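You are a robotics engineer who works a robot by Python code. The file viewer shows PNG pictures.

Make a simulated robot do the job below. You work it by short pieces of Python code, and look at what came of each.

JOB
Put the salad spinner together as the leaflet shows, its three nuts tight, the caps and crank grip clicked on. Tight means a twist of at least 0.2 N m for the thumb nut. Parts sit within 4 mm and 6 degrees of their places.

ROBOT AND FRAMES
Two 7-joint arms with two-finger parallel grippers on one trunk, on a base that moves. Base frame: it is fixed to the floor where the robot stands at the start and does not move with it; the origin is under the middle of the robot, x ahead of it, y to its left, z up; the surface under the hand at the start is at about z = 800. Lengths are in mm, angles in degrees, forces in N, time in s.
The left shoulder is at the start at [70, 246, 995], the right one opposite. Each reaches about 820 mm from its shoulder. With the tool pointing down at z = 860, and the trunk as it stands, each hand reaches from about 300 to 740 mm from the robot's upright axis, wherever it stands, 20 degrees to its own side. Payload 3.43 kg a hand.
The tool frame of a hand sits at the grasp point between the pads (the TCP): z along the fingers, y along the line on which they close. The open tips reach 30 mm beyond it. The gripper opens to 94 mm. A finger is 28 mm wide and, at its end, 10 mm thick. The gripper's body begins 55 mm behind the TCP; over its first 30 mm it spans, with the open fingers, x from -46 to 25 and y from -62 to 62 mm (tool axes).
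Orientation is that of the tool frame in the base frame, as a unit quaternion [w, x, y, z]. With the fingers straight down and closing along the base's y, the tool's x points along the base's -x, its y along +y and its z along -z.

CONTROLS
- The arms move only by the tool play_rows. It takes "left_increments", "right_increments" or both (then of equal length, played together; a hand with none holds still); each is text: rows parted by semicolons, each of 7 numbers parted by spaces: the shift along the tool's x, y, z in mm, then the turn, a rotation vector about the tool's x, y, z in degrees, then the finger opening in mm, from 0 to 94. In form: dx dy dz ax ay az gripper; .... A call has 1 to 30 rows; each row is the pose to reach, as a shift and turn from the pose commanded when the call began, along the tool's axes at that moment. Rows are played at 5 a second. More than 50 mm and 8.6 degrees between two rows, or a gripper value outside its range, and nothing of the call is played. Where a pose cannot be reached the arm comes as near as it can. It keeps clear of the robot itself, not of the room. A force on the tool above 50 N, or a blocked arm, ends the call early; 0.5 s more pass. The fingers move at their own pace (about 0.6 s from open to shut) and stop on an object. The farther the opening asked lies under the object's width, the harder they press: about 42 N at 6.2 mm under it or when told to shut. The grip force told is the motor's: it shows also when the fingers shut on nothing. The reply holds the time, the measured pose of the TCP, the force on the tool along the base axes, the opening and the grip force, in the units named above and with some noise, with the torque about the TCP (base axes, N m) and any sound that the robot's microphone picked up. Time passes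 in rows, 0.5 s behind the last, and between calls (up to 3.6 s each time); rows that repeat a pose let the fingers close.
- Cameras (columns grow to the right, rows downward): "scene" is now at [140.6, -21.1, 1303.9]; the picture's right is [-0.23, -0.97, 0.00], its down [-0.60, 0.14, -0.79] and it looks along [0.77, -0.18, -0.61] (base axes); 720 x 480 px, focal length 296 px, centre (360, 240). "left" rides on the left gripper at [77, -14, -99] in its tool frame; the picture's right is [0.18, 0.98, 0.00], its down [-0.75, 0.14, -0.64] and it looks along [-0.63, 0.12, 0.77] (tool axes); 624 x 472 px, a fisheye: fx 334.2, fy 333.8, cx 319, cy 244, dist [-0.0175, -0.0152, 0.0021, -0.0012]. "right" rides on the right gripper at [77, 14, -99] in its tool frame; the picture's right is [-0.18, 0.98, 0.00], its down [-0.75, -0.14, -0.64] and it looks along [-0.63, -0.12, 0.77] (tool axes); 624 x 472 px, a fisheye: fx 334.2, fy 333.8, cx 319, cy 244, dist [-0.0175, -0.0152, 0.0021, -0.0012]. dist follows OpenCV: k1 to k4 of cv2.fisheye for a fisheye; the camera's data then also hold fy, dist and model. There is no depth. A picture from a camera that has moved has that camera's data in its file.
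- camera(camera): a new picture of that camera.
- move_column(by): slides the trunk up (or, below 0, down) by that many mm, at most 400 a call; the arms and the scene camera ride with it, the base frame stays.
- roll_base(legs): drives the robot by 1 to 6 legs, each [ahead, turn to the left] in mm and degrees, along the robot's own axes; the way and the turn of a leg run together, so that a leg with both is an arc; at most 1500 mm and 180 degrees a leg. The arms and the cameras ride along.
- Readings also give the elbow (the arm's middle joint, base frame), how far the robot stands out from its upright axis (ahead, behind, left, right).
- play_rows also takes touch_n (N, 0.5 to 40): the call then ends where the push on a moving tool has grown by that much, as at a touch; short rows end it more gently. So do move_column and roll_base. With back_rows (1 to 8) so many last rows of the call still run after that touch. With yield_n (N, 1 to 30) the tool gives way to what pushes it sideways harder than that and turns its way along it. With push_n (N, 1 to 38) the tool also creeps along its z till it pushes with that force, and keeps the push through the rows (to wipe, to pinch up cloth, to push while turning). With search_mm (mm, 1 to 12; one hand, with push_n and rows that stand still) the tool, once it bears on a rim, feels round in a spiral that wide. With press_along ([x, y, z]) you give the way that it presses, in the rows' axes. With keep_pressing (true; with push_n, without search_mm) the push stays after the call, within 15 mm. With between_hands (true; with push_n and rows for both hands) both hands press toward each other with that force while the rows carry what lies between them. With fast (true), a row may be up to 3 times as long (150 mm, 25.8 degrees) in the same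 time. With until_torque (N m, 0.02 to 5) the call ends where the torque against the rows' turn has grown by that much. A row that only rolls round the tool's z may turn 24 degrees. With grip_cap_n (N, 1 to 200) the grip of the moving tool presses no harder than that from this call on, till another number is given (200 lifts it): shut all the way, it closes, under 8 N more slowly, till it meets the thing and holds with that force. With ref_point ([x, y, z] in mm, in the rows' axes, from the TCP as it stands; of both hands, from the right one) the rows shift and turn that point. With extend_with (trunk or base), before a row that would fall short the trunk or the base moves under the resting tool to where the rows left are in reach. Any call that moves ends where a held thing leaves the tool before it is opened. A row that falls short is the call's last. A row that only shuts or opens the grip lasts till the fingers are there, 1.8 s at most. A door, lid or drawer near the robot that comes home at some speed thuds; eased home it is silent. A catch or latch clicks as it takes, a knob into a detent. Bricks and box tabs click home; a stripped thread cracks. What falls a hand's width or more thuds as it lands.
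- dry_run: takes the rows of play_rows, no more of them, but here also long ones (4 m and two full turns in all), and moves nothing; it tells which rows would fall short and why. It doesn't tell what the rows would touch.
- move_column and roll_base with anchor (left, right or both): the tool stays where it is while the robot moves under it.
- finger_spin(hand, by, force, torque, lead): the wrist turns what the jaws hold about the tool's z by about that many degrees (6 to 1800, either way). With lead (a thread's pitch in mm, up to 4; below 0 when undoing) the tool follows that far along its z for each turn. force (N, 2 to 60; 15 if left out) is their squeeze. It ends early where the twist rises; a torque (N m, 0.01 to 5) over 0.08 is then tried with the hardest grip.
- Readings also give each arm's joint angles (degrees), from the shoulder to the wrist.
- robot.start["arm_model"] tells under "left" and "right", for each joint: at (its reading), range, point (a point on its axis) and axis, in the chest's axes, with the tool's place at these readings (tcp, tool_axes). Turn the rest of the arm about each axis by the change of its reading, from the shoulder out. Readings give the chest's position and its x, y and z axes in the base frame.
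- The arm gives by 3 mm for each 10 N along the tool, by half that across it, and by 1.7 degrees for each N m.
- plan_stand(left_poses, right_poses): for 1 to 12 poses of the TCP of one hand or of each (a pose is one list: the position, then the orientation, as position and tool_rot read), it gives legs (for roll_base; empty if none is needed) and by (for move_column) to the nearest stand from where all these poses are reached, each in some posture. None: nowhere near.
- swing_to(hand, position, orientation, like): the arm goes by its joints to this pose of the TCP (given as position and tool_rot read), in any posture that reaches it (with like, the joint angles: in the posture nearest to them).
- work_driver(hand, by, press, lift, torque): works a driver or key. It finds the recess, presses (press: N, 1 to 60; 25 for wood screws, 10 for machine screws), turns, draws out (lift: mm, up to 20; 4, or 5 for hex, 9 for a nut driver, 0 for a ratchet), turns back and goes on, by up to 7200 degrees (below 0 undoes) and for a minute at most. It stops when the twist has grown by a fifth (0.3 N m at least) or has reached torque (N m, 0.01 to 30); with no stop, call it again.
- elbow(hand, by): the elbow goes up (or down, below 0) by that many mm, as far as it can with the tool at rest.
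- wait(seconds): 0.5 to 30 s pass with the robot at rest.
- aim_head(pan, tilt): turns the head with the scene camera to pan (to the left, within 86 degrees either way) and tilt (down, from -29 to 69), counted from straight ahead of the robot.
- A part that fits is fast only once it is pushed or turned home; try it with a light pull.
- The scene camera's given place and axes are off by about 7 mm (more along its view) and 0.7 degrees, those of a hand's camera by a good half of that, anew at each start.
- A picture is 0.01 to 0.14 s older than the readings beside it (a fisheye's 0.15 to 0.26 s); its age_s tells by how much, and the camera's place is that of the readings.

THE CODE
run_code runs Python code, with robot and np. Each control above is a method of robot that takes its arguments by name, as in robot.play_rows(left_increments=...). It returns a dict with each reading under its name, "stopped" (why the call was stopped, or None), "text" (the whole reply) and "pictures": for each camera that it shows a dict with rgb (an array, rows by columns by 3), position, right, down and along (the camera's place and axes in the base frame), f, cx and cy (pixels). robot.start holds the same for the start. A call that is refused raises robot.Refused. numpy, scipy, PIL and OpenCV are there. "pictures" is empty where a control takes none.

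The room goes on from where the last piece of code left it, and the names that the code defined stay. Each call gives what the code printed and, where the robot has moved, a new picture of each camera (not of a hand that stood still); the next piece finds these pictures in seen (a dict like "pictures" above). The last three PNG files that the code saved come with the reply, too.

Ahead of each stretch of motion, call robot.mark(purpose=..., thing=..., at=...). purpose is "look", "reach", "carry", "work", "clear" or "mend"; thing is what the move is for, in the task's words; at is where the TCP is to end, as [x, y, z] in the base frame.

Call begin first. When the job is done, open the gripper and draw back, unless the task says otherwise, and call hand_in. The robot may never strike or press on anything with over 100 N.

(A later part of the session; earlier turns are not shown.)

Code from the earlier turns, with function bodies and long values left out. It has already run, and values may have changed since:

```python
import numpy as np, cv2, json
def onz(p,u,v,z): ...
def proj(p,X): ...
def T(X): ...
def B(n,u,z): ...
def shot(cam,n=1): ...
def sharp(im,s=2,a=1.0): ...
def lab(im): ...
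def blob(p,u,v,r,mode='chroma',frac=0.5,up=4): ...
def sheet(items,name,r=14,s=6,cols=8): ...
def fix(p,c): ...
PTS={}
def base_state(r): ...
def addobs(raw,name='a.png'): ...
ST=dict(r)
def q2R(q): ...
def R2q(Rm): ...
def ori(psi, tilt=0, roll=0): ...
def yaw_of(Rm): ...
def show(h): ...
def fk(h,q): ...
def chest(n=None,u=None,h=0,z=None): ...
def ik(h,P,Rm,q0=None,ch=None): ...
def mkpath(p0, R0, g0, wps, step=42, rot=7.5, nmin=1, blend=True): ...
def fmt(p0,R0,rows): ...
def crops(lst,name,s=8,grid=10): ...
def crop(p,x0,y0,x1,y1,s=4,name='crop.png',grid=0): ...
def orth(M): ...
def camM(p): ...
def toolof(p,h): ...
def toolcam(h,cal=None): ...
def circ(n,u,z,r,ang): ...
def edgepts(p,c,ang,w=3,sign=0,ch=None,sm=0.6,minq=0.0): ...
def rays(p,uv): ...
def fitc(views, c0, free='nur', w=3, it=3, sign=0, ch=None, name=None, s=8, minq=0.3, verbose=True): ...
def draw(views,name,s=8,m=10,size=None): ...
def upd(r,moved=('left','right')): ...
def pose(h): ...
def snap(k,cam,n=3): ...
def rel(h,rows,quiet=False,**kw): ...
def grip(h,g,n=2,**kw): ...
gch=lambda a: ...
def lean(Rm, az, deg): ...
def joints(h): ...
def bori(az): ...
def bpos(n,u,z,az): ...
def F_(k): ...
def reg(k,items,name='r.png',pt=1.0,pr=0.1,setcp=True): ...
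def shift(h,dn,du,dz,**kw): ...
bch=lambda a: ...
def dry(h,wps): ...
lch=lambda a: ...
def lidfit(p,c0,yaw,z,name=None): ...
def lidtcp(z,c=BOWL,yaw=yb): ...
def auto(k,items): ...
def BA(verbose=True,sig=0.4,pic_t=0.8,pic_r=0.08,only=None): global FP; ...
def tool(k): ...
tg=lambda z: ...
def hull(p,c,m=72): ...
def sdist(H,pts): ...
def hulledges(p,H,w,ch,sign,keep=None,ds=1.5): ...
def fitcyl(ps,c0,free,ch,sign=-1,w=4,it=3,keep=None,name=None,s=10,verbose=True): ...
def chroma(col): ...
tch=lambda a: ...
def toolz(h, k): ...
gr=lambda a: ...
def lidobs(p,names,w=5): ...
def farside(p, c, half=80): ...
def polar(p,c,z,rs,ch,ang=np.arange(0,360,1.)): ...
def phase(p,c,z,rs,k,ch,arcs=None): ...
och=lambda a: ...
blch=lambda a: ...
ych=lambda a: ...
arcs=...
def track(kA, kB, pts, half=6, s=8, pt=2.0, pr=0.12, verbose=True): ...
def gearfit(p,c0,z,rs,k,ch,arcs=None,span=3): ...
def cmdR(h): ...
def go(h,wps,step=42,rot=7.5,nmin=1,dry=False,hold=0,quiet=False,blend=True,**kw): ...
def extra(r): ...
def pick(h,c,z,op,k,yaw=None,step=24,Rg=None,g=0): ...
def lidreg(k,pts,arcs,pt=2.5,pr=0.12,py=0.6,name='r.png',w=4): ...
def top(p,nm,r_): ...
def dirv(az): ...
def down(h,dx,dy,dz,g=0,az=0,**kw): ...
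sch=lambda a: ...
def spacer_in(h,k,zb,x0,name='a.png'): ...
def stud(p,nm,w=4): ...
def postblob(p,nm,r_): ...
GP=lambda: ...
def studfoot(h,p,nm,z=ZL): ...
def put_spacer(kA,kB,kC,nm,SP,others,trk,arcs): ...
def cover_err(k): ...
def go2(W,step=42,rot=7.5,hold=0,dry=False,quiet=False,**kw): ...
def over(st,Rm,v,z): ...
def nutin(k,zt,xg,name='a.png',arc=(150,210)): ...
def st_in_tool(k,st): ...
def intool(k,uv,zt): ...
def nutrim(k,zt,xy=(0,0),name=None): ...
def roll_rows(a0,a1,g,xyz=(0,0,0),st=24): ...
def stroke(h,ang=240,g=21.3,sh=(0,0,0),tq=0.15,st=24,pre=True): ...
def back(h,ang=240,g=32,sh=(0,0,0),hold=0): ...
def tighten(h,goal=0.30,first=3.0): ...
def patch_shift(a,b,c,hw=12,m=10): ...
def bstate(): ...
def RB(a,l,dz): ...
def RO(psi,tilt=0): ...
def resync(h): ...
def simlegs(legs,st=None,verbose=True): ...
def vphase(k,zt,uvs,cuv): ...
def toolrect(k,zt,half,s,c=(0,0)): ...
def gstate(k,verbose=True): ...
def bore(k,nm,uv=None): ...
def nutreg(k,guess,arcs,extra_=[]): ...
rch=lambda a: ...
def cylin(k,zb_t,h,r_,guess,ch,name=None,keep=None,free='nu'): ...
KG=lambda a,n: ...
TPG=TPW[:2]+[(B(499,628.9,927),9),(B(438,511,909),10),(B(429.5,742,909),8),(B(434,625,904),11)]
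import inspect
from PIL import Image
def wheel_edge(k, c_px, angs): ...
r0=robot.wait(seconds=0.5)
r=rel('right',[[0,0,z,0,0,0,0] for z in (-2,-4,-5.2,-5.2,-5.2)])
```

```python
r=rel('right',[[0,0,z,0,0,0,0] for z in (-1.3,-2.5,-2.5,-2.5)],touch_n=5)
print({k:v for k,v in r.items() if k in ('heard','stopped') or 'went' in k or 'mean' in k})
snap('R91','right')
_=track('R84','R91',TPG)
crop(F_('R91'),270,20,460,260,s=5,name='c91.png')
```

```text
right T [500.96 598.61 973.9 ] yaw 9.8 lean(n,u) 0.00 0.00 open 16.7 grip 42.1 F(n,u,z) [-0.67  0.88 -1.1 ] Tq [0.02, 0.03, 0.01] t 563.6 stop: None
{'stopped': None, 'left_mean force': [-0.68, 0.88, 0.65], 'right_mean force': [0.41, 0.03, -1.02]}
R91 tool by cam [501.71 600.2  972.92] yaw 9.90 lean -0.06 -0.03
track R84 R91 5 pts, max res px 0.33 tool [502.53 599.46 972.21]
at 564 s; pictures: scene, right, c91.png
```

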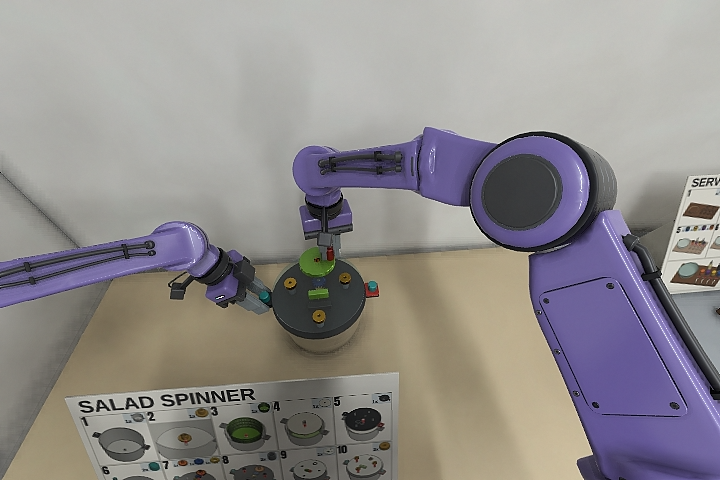

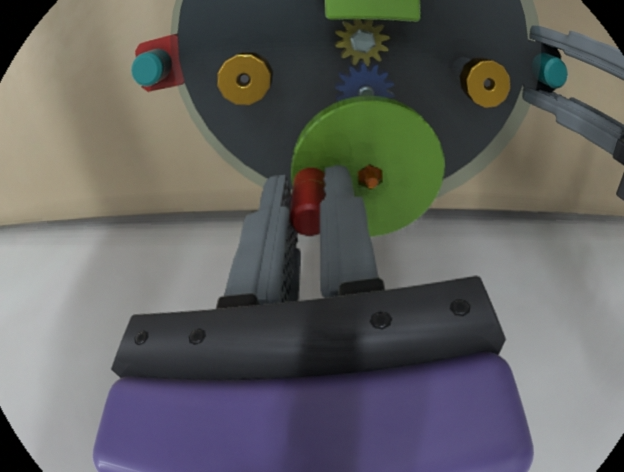

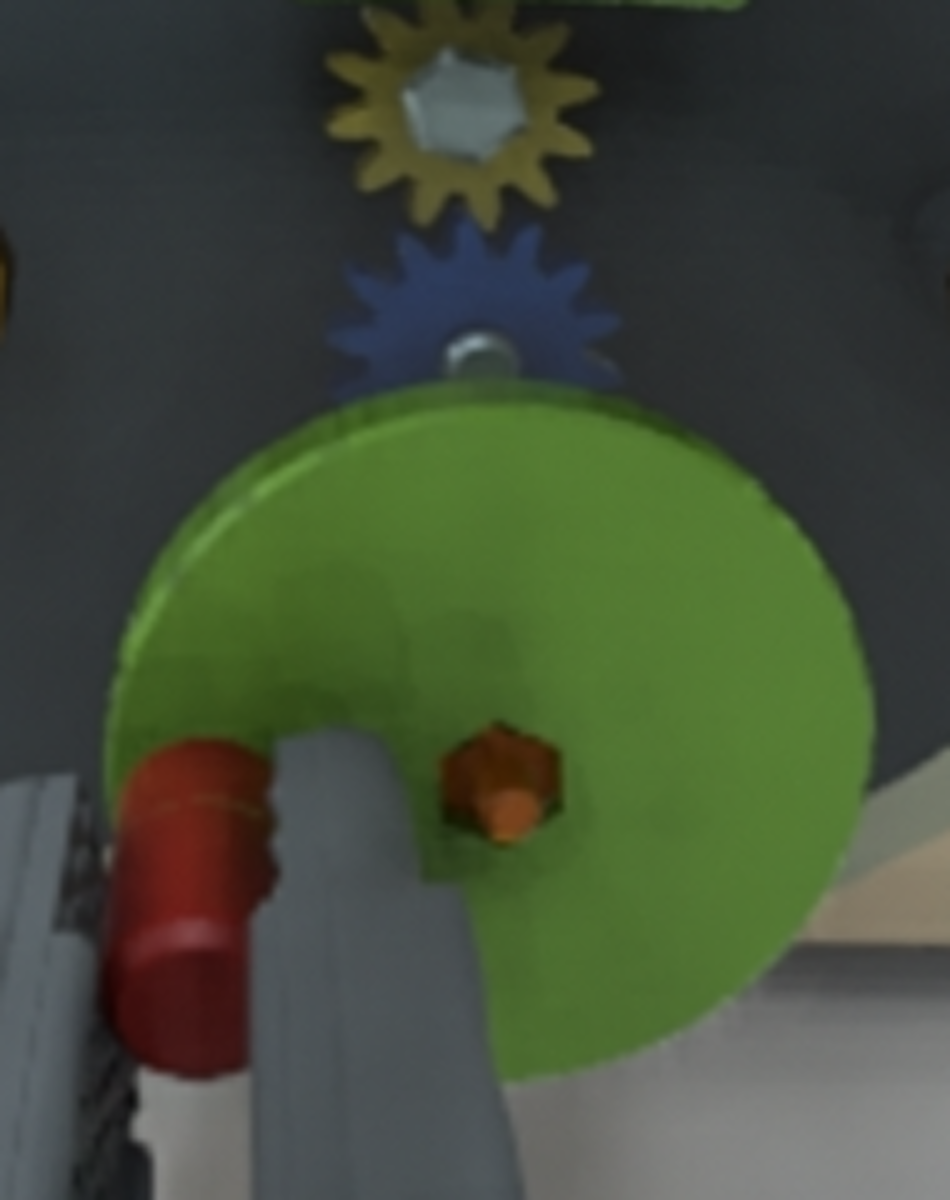

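```python
r=rel('right',[[-0.2,0.2,z,0,0,0,0] for z in (1.5,3,4.2,4.2)],touch_n=3)
print({k:v for k,v in r.items() if k in ('heard','stopped') or 'went' in k or 'mean' in k})
snap('R92','right')
_=track('R84','R92',TPG)
crop(F_('R92'),270,20,460,260,s=5,name='c92.png')
print(T(PTS['cap']))
for yw in (-60,-30,0,30,60,90,100):
    P,Rm=pose('right')
    try:
        print(yw); dry('right',[(B(67,51,870),ori(yw),40),(B(67,51,810),ori(yw),40)])
    except Exception as e: print(yw,'err',e)
```

```text
right T [501.36 599.66 969.1 ] yaw 9.8 lean(n,u) 0.05 0.15 open 16.7 grip 42.0 F(n,u,z) [0.64 0.04 0.2 ] Tq [-0.04, -0.02, -0.01] t 564.6 stop: None
{'stopped': None}
R92 tool by cam [501.28 599.38 969.61] yaw 9.94 lean 0.01 0.06
track R84 R92 5 pts, max res px 0.31 tool [502.63 599.82 969.9 ]
[ 67.65  50.47 788.99]
-60
right hand would fall short: row 1, 2 (row 1: joint 4 at its end (1 is at the shoulder); short by 308.0 mm and 30.0 degrees; another posture of the arm reaches the last pose; with extend_with the robot looks for a place from which the rows are in reach)
-30
right hand would fall short: row 1, 2 (row 1: joint 4 at its end (1 is at the shoulder); short by 308.0 mm and 17.0 degrees; another posture of the arm reaches the last pose; with extend_with the robot looks for a place from which the rows are in reach)
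0
right hand would fall short: row 1, 2 (row 1: joint 4 at its end (1 is at the shoulder); short by 308.0 mm and 4.0 degrees; another posture of the arm reaches the last pose; with extend_with the robot looks for a place from which the rows are in reach)
30
right hand would fall short: row 1, 2 (row 1: joint 4 at its end (1 is at the shoulder); short by 308.0 mm and 9.0 degrees; another posture of the arm reaches the last pose; with extend_with the robot looks for a place from which the rows are in reach)
60
right hand would fall short: row 1, 2 (row 1: joint 4 at its end (1 is at the shoulder); short by 308.0 mm and 22.0 degrees; another posture of the arm reaches the last pose; with extend_with the robot looks for a place from which the rows are in reach)
90
right hand would fall short: row 1, 2 (row 1: joint 4 at its end (1 is at the shoulder); short by 308.0 mm and 35.0 degrees; another posture of the arm reaches the last pose; with extend_with the robot looks for a place from which the rows are in reach)
100
right hand would fall short: row 1, 2 (row 1: joint 4 at its end (1 is at the shoulder); short by 308.0 mm and 39.0 degrees; another posture of the arm reaches the last pose; with extend_with the robot looks for a place from which the rows are in reach)
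at 565 s; pictures: scene, right, c92.png
```

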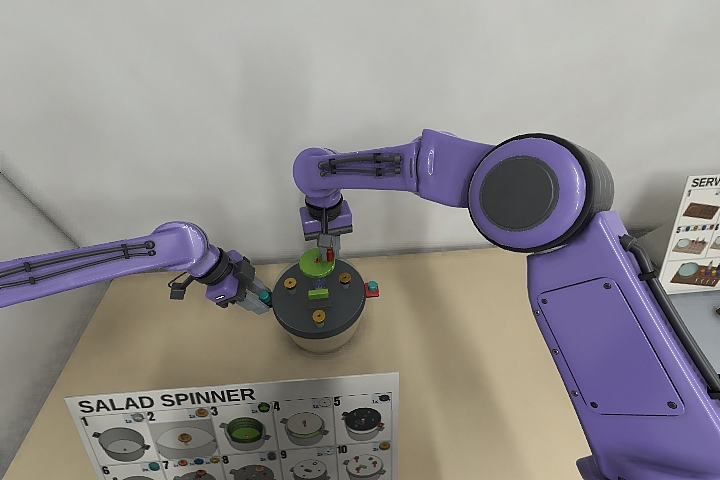

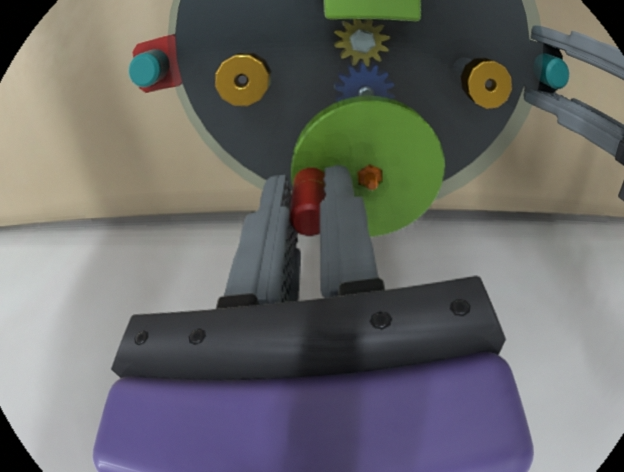

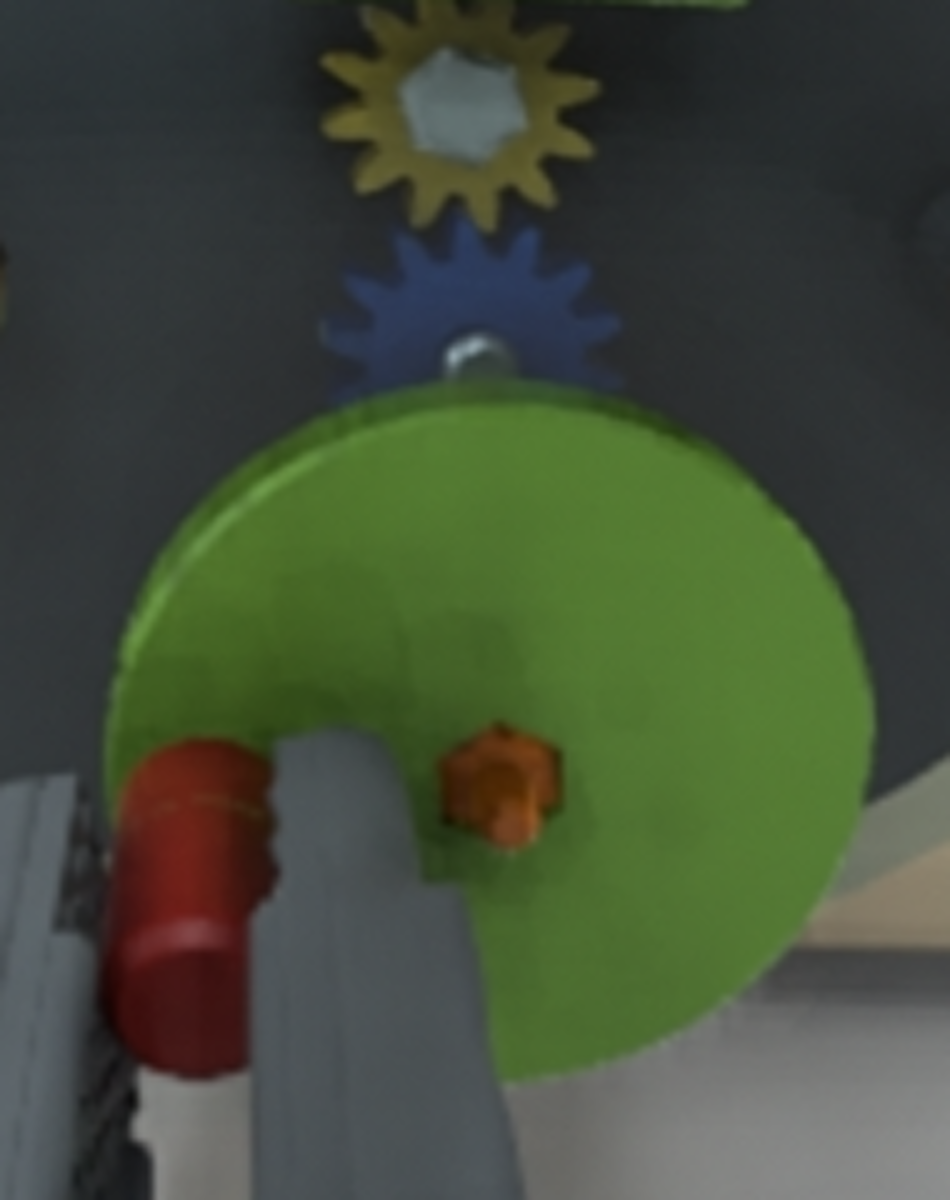

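```python
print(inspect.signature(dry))
P,Rm=pose('right'); Pt=T(P); print(Pt)
wpC=[(B(Pt[0],Pt[1],1003),ori(10),30),(B(480,470,1010),ori(8),36),(B(370,220,975),ori(0),40),(B(200,75,915),ori(-8),40),(B(67.6,50.5,865),ori(-10),40)]
dry('right',wpC+[(B(67.6,50.5,809.5),ori(-10),40)])
r=go('right',wpC,dry=True)
```

```text
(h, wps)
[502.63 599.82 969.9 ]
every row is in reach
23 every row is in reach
at 565 s; pictures: scene
```

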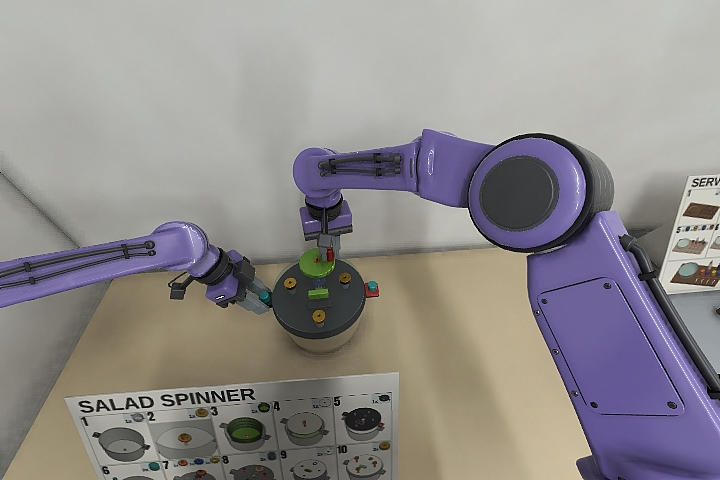

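```python
robot.mark(purpose='clear',thing='crank grip',at=[float(x) for x in B(Pt[0],Pt[1],1005)])
r=rel('right',[[0,0,0,0,0,0,30],[0,0,-2,0,0,0,30],[0,0,-14,0,0,0,30],[0,0,-35,0,0,0,30]])
snap('R93','right')
crop(F_('R93'),250,0,470,240,s=5,name='c93.png')
robot.mark(purpose='reach',thing='white cap',at=[float(x) for x in B(67.6,50.5,809.5)])
r=go('right',wpC[1:],hold=3)
snap('R94','right')
Image.fromarray(F_('R94')['rgb']).resize((1248,944),Image.LANCZOS).save('r94.png')
print(proj(F_('R94'),PTS['cap']))
```

```text
right T [ 501.3   599.87 1004.4 ] yaw 9.8 lean(n,u) 0.05 0.15 open 29.7 grip 0.1 F(n,u,z) [-0.5  -0.05  0.  ] Tq [0.01, -0.01, 0.04] t 566.3 stop: None
R93 tool by cam [ 501.45  600.78 1004.77] yaw 9.81 lean -0.02 0.16
right T [ 65.87  50.2  865.  ] yaw -10.2 lean(n,u) -0.08 -0.14 open 40.0 grip 0.1 F(n,u,z) [-0.07 -0.07  0.5 ] Tq [0.02, -0.01, 0.0] t 570.9 stop: None
R94 tool by cam [ 66.29  51.63 865.54] yaw -10.19 lean 0.00 -0.09
[311.7  156.95]
at 571 s; pictures: scene, right, c93.png, r94.png
```

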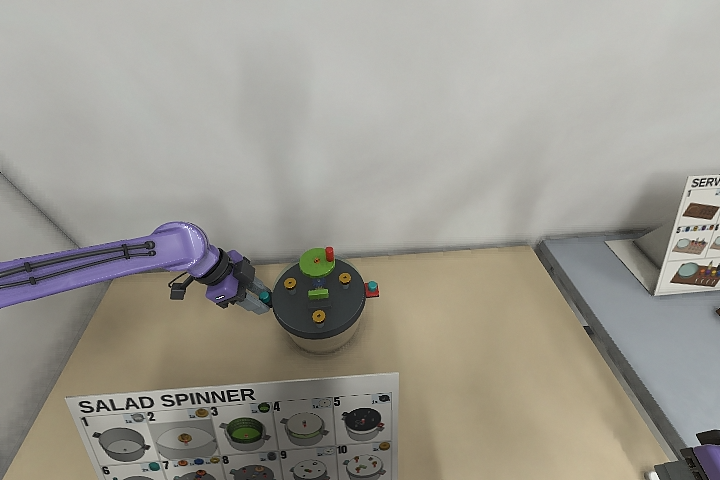

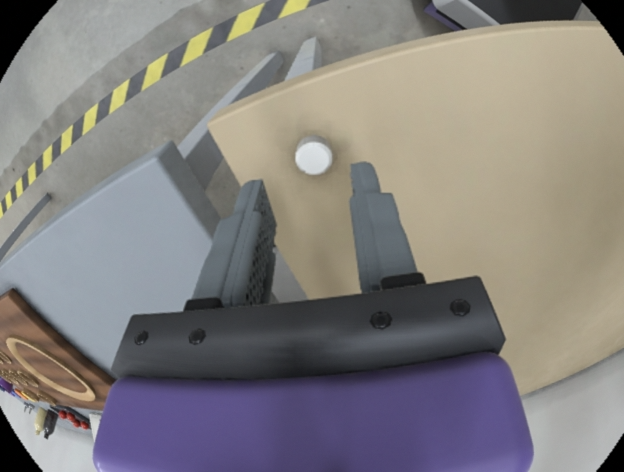

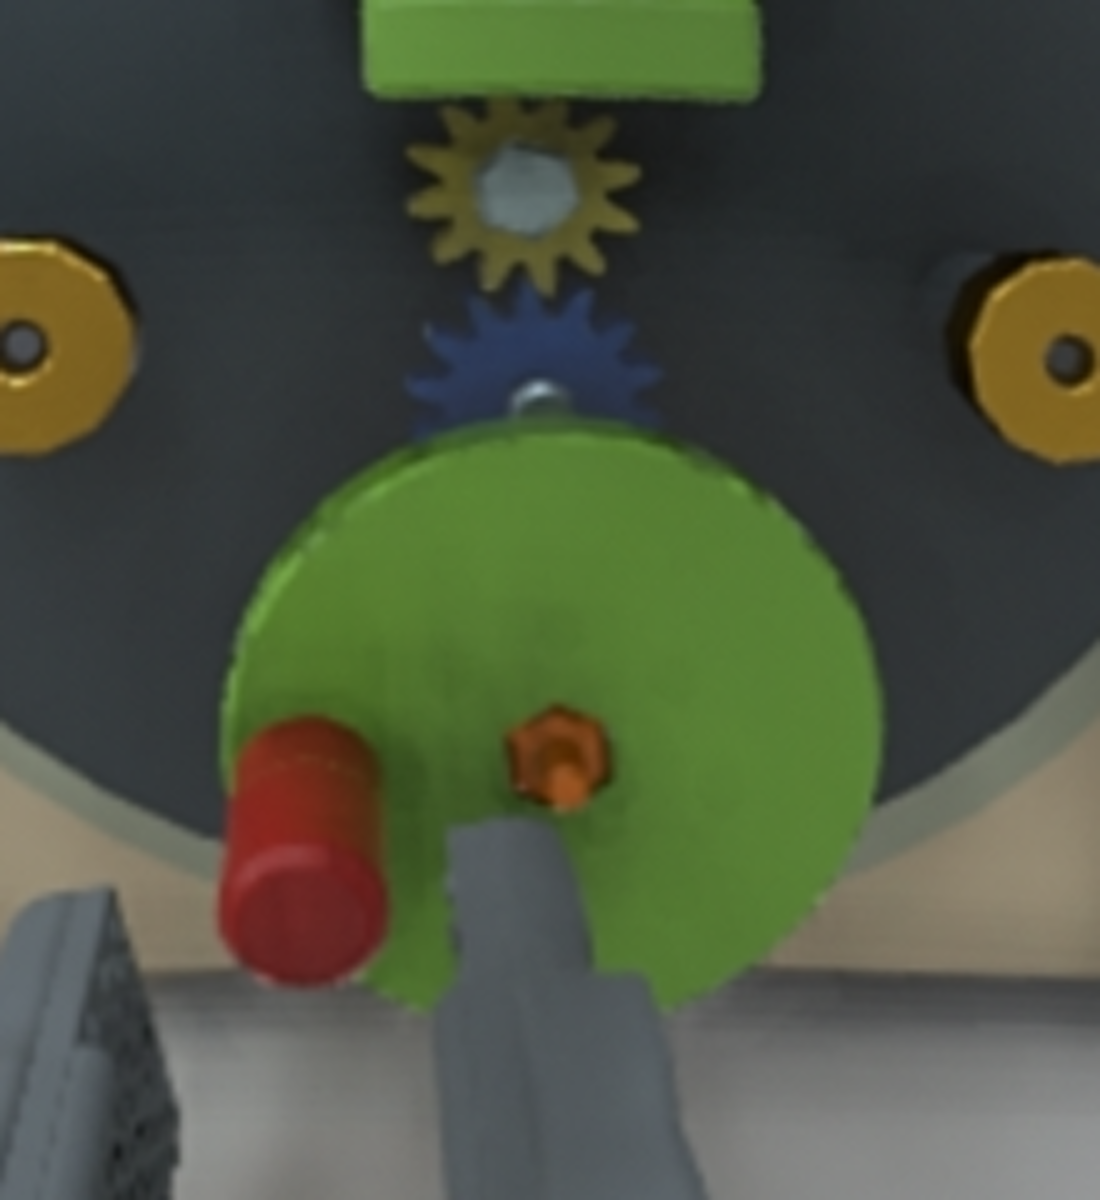

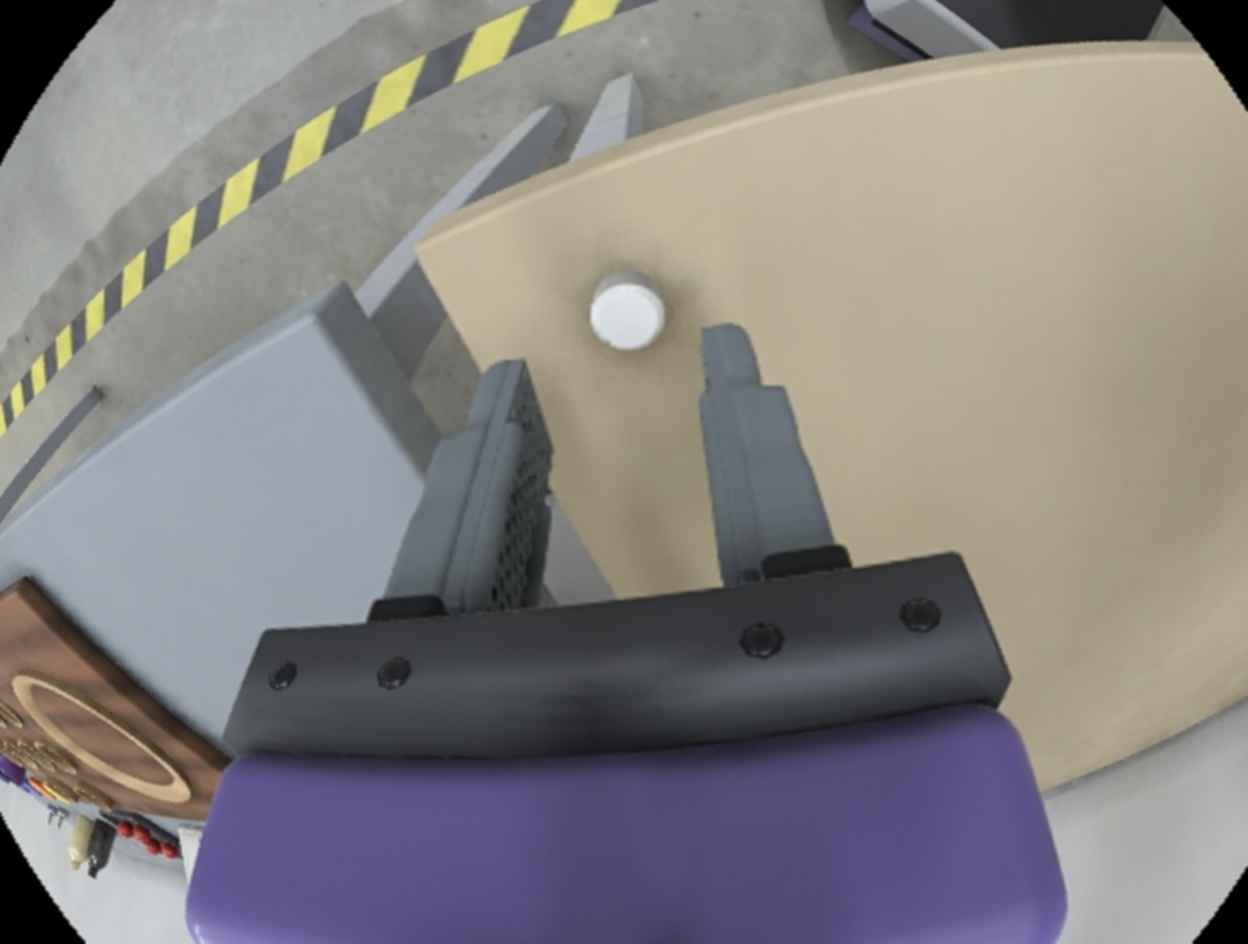

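```python
crop(F_('R94'),285,125,345,185,s=14,name='c94.png')
wch=lambda im: (im[...,2].astype(float)-im[...,0].astype(float))*2.0+0.0*im[...,1]
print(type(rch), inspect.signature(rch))
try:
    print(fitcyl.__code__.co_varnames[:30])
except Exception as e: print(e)
p=F_('R94')
import dis
def ONZ(p,uv,z):
    return onz(p,uv[0],uv[1],z) if len(inspect.signature(onz).parameters)==4 else onz(p,uv,z)
for z in (788,789,790,791,792):
    a=T(ONZ(p,(295.0,157),z)); b=T(ONZ(p,(332.2,157),z)); c=T(ONZ(p,(313.6,157.6),z))
    print(z,c,np.linalg.norm(a-b))
```

```text
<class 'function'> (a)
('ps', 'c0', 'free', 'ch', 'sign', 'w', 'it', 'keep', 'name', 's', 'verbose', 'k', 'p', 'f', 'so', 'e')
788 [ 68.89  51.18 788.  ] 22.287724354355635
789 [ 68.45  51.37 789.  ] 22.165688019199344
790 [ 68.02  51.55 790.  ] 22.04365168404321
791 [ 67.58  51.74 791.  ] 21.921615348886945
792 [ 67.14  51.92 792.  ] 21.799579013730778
at 571 s; pictures: c94.png
```

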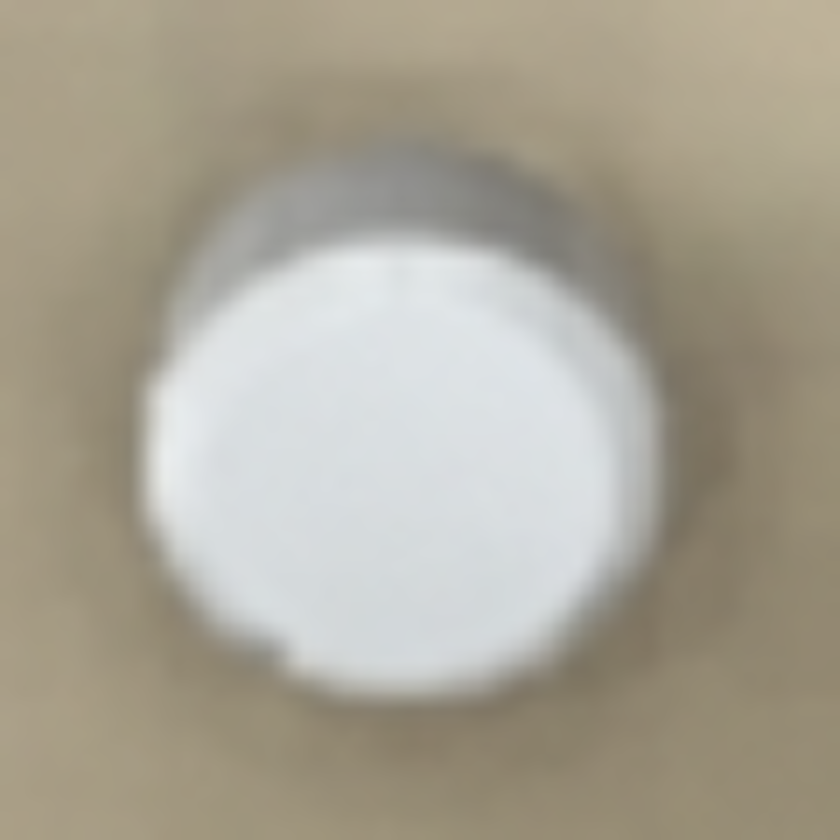

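```python
def px(x,y,x0=285,y0=125,s=14): return (x0+(x+.5)/s-.5, y0+(y+.5)/s-.5)
foot=T(ONZ(p,px(400,140),779)); print('foot',foot)
for z in (788,789,790,791,792,793,794):
    sh=T(ONZ(p,px(400,238),z)); far=T(ONZ(p,px(410,700),z)); l=T(ONZ(p,px(140,455),z)); r_=T(ONZ(p,px(665,455),z))
    print(z,'shoulder',sh[:2],'far',far[:2],'mid',(l+r_)[:2]/2,'D',np.linalg.norm(l-r_).round(2),'nearfar',np.linalg.norm(sh-far).round(2))
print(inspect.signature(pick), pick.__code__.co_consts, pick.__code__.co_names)
```

```text
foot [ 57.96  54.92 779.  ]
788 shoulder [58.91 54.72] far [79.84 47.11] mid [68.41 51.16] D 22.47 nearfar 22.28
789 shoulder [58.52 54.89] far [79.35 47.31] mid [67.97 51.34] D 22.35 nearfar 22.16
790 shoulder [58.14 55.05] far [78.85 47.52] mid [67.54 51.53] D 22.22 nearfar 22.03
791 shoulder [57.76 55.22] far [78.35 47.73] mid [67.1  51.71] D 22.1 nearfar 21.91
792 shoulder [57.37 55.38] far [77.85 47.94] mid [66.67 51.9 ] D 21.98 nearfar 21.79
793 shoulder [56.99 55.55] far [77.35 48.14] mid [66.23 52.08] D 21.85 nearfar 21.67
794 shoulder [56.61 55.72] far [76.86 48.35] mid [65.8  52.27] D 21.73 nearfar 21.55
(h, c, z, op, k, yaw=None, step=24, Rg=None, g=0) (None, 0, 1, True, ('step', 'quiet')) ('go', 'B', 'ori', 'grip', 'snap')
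at 571 s; pictures: none, as the robot has not moved
```

```python
pick('right',(68.3,51.3),810.5,34,'R95',yaw=-10,g=18)
print(ST['right_opening'],ST['right_grasp_force'])
crop(F_('R95'),255,140,365,230,s=9,name='c95.png')
```

```text
right T [ 68.73  49.43 810.3 ] yaw -10.1 lean(n,u) -0.14 0.08 open 21.0 grip 20.6 F(n,u,z) [-0.15 -0.28  0.7 ] Tq [-0.04, -0.03, 0.01] t 573.1 stop: None
R95 tool by cam [ 69.09  50.53 809.71] yaw -10.22 lean -0.14 0.04
21.0 20.6
at 573 s; pictures: scene, right, c95.png
```

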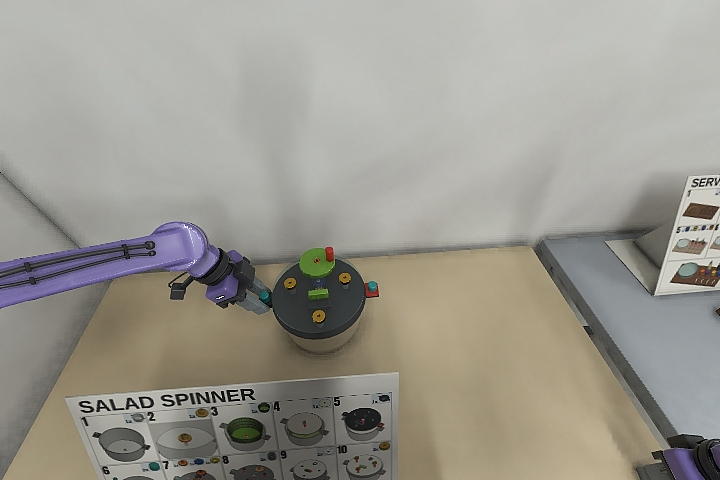

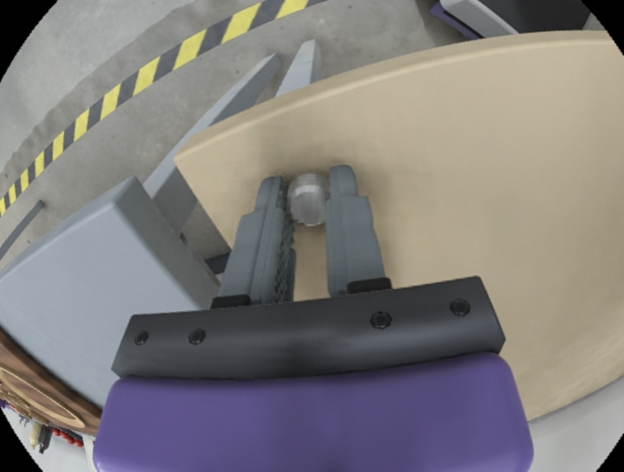

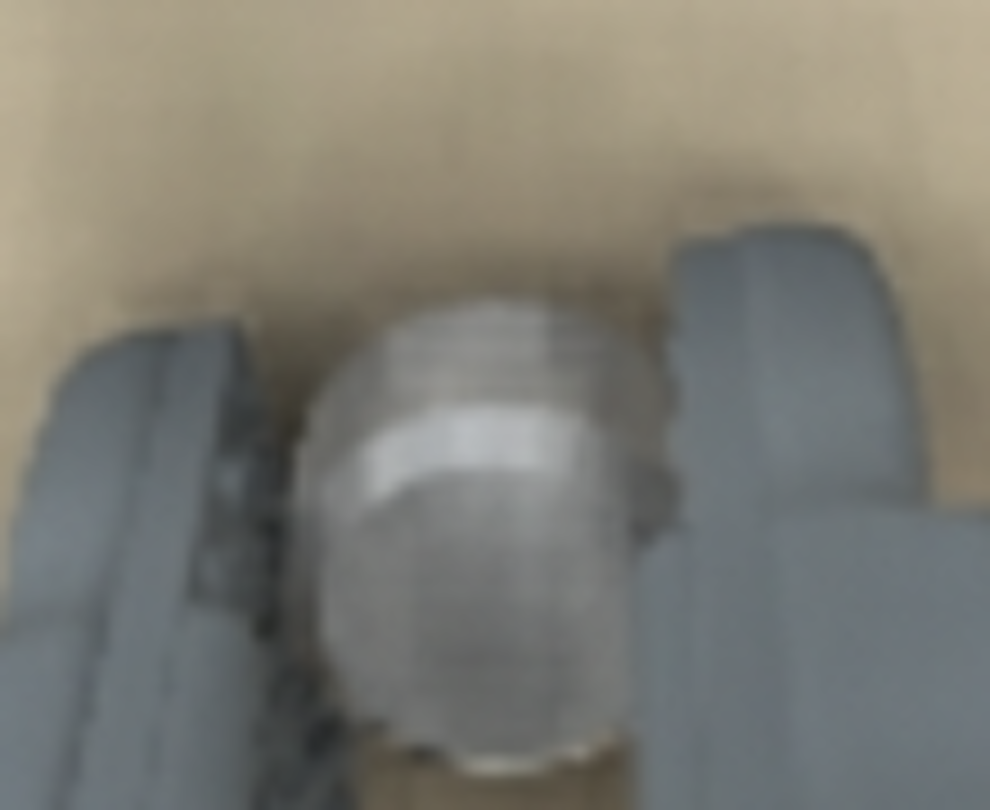

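```python
def px2(x,y): return px(x,y,255,140,9)
for zt in (30.5,31,31.5):
    print(zt,'foot',intool('R95',px2(505,298),zt),'shoulder',intool('R95',px2(490,405),zt-11.4),'topnear',intool('R95',px2(490,472),zt-13.4),'far',intool('R95',px2(505,760),zt-13.4))
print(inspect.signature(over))
# orange pin from R93 and R86
_=track('R84','R93',TPG)
for k,uv in (('R93',(250+(568+.5)/5-.5,(792+.5)/5-.5)),('R86',(270+(781+.5)/8-.5,120+(392+.5)/8-.5)),('R87',(270+(796+.5)/8-.5,120+(460+.5)/8-.5))):
    print(k,T(ONZ(F_(k),uv,934.7)))
PTS['opin']=B(499.6,629.0,934.7)
vC=np.array([0.5,0,31.0]); RC=ori(95)
Ph=over('opin',RC,vC,1003); print(T(Ph))
wpD=[(B(69,50.5,860),ori(-8),18),(B(200,75,930),ori(12),18),(B(370,220,1000),ori(45),18),(B(480,460,1020),ori(80),18),(Ph+np.array([0,0,7]),RC,18)]
go('right',wpD,dry=True,step=36)
dry('right',wpD+[(over('opin',RC,vC,955),RC,18)])
```

```text
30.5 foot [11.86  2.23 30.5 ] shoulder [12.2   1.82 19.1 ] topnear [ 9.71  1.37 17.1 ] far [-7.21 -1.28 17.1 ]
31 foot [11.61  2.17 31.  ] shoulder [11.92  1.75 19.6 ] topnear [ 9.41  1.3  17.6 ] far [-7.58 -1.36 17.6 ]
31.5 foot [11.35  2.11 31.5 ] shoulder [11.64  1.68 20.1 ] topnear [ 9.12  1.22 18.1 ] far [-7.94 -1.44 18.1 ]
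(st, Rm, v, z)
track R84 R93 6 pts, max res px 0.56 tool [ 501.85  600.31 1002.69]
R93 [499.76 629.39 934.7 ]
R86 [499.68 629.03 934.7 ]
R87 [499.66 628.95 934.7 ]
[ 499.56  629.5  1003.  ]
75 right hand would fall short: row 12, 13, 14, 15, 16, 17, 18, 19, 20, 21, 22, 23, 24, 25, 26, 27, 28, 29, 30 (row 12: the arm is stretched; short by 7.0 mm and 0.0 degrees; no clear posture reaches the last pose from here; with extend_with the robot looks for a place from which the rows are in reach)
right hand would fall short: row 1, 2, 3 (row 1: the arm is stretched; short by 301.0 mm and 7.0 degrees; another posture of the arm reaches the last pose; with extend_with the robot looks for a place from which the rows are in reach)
at 573 s; pictures: scene
```

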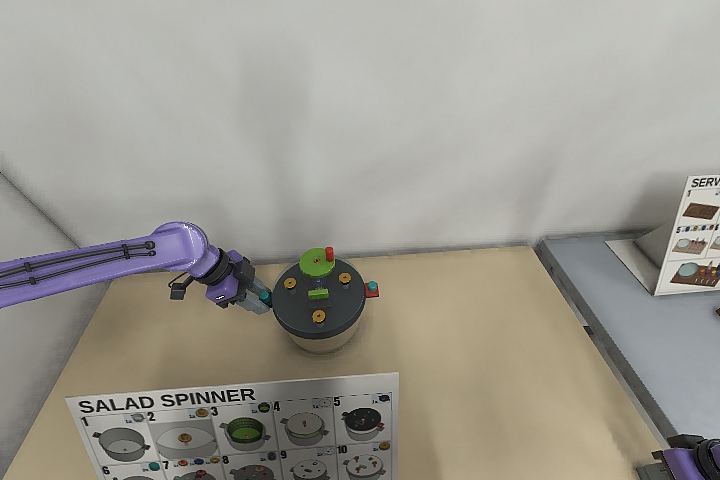

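```python
print(T(pose('right')[0]))
snap('R96','right')
print(T(pose('right')[0]), yaw_of(pose('right')[1]))
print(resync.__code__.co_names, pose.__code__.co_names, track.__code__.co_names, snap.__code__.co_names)
```

```text
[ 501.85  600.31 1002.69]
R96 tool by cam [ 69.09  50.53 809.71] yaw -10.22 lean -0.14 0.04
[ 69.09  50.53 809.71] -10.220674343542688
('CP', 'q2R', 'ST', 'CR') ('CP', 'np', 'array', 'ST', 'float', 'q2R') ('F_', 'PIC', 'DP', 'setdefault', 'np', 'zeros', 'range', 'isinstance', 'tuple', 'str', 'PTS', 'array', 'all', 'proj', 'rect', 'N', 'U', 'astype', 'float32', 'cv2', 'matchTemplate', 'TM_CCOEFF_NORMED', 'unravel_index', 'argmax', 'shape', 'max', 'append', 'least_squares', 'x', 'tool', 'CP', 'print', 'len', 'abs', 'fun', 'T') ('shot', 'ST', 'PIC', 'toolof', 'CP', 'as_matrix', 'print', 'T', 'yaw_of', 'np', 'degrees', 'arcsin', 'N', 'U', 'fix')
at 573 s; pictures: none, as the robot has not moved
```

```python
vC=np.array([0.85,0.05,31.0]); RC=ori(95)
PTS['opin']=B(499.68,629.05,934.7)
Ph=over('opin',RC,vC,1003); print(T(Ph))
wpD=[(B(69,50.5,850),ori(-8),18),(B(200,75,930),ori(12),18),(B(370,220,1000),ori(45),18),(B(480,460,1025),ori(80),18),(Ph+np.array([0,0,2]),RC,18)]
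go('right',wpD,dry=True,step=36)
dry('right',wpD+[(over('opin',RC,vC,955),RC,18)])
```

```text
[ 499.66  629.9  1003.  ]
26 every row is in reach
every row is in reach
at 573 s; pictures: scene
```

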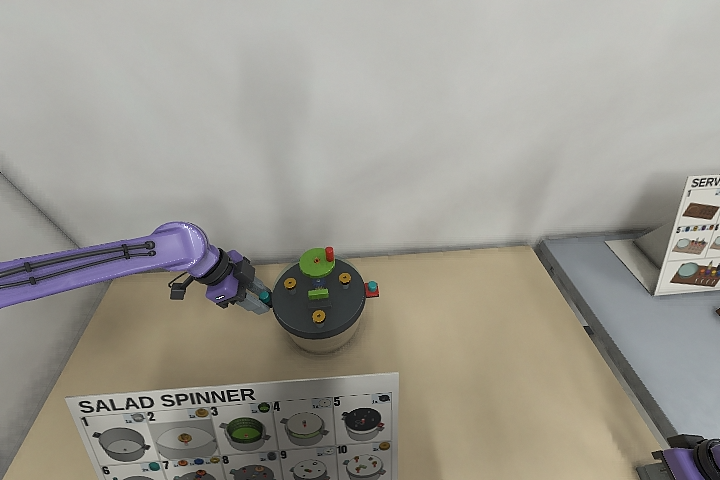

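```python
robot.mark(purpose='carry',thing='white cap',at=[float(x) for x in over('opin',RC,vC,957.3)])
r=go('right',wpD,step=36,hold=3)
snap('R97','right')
Image.fromarray(F_('R97')['rgb']).resize((1248,944),Image.LANCZOS).save('r97.png')
for nm in ('nutL','nutR','nutN','opin'): print(nm,proj(F_('R97'),PTS[nm]),T(PTS[nm]))
crop(F_('R97'),255,120,365,230,s=9,name='c97.png')
```

```text
right T [ 497.44  630.56 1003.8 ] yaw 94.8 lean(n,u) 0.26 0.02 open 20.9 grip 20.5 F(n,u,z) [-0.91  0.26  0.1 ] Tq [0.03, 0.01, 0.02] t 579.0 stop: None
R97 tool by cam [ 497.71  630.1  1004.16] yaw 94.84 lean 0.30 0.01
nutL [399.32 220.79] [444.1 684.4 927.2]
nutR [394.03  48.97] [448.5 569.3 927.2]
nutN [519.67 140.16] [362.5 624.  927.2]
opin [309.33 158.2 ] [499.68 629.05 934.7 ]
at 579 s; pictures: scene, right, r97.png, c97.png
```

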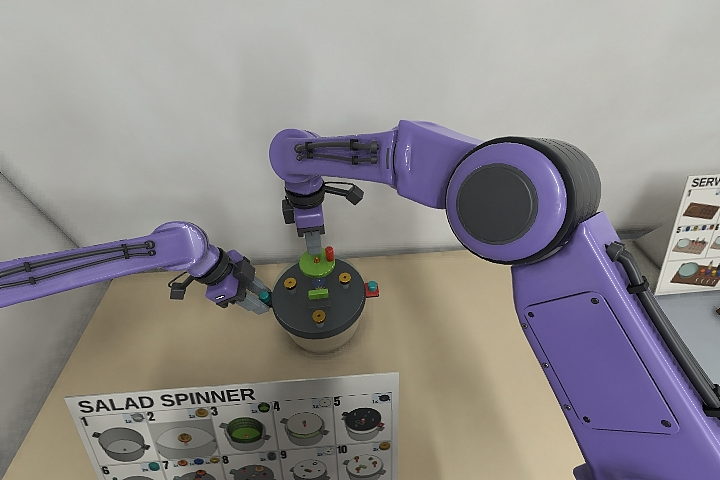

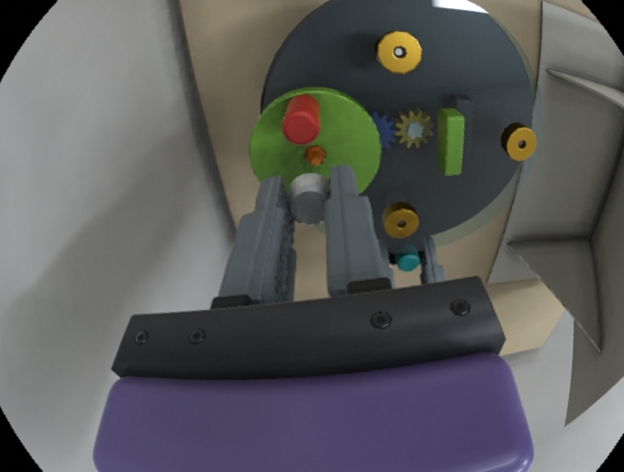

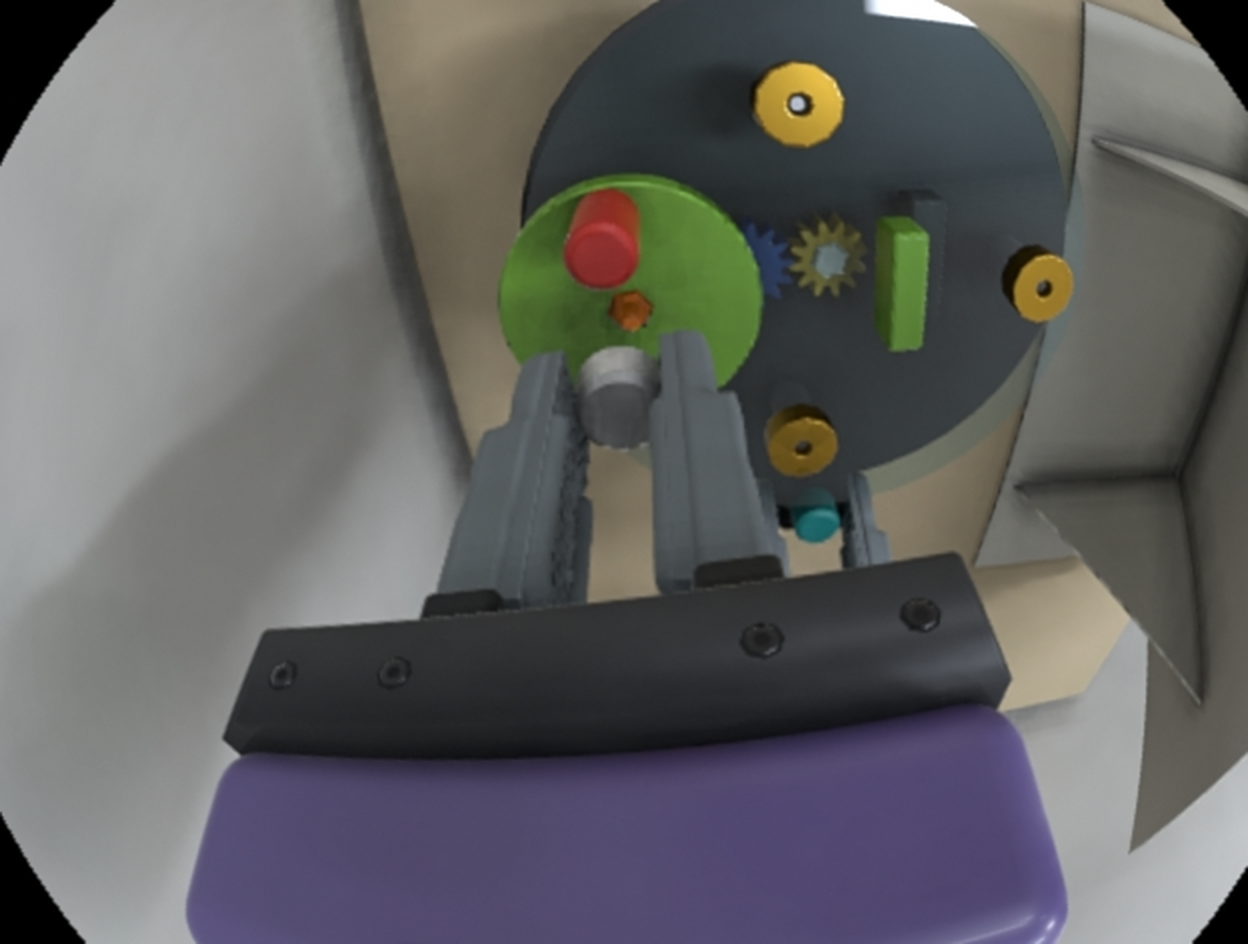

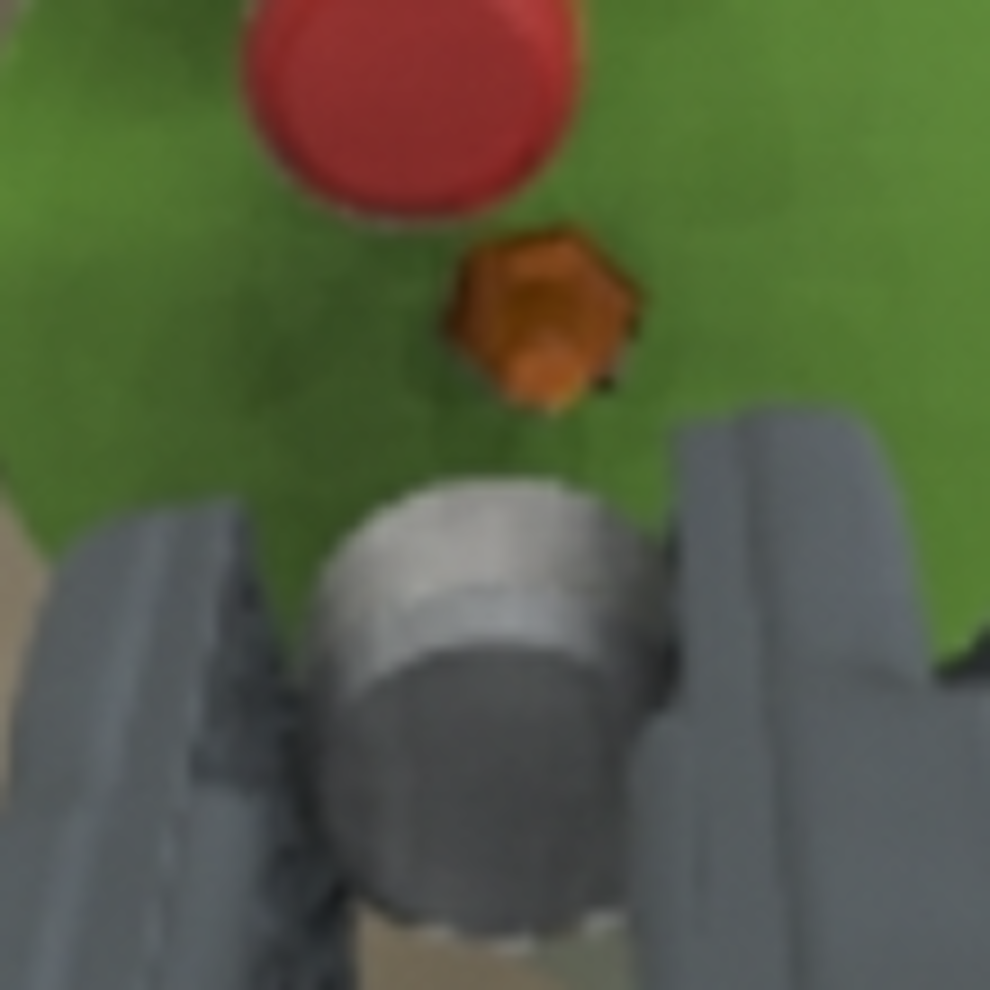

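```python
print(arcs)
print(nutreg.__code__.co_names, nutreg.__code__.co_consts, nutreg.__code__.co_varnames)
crops([(F_('R97'),370,25,430,85),(F_('R97'),372,190,432,250),(F_('R97'),490,115,550,175)],'n97.png',s=8) if False else None
p=F_('R97')
ims=[Image.fromarray(p['rgb'][y:y+60,x:x+60]).resize((600,600),Image.BICUBIC) for x,y in ((370,22),(372,190),(490,113))]
W_=Image.new('RGB',(1800,600)); [W_.paste(i,(600*j,0)) for j,i in enumerate(ims)]; W_.save('n97.png')
```

```text
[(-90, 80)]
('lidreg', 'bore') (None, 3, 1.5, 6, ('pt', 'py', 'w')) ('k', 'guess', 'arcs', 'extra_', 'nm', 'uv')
at 579 s; pictures: n97.png
```

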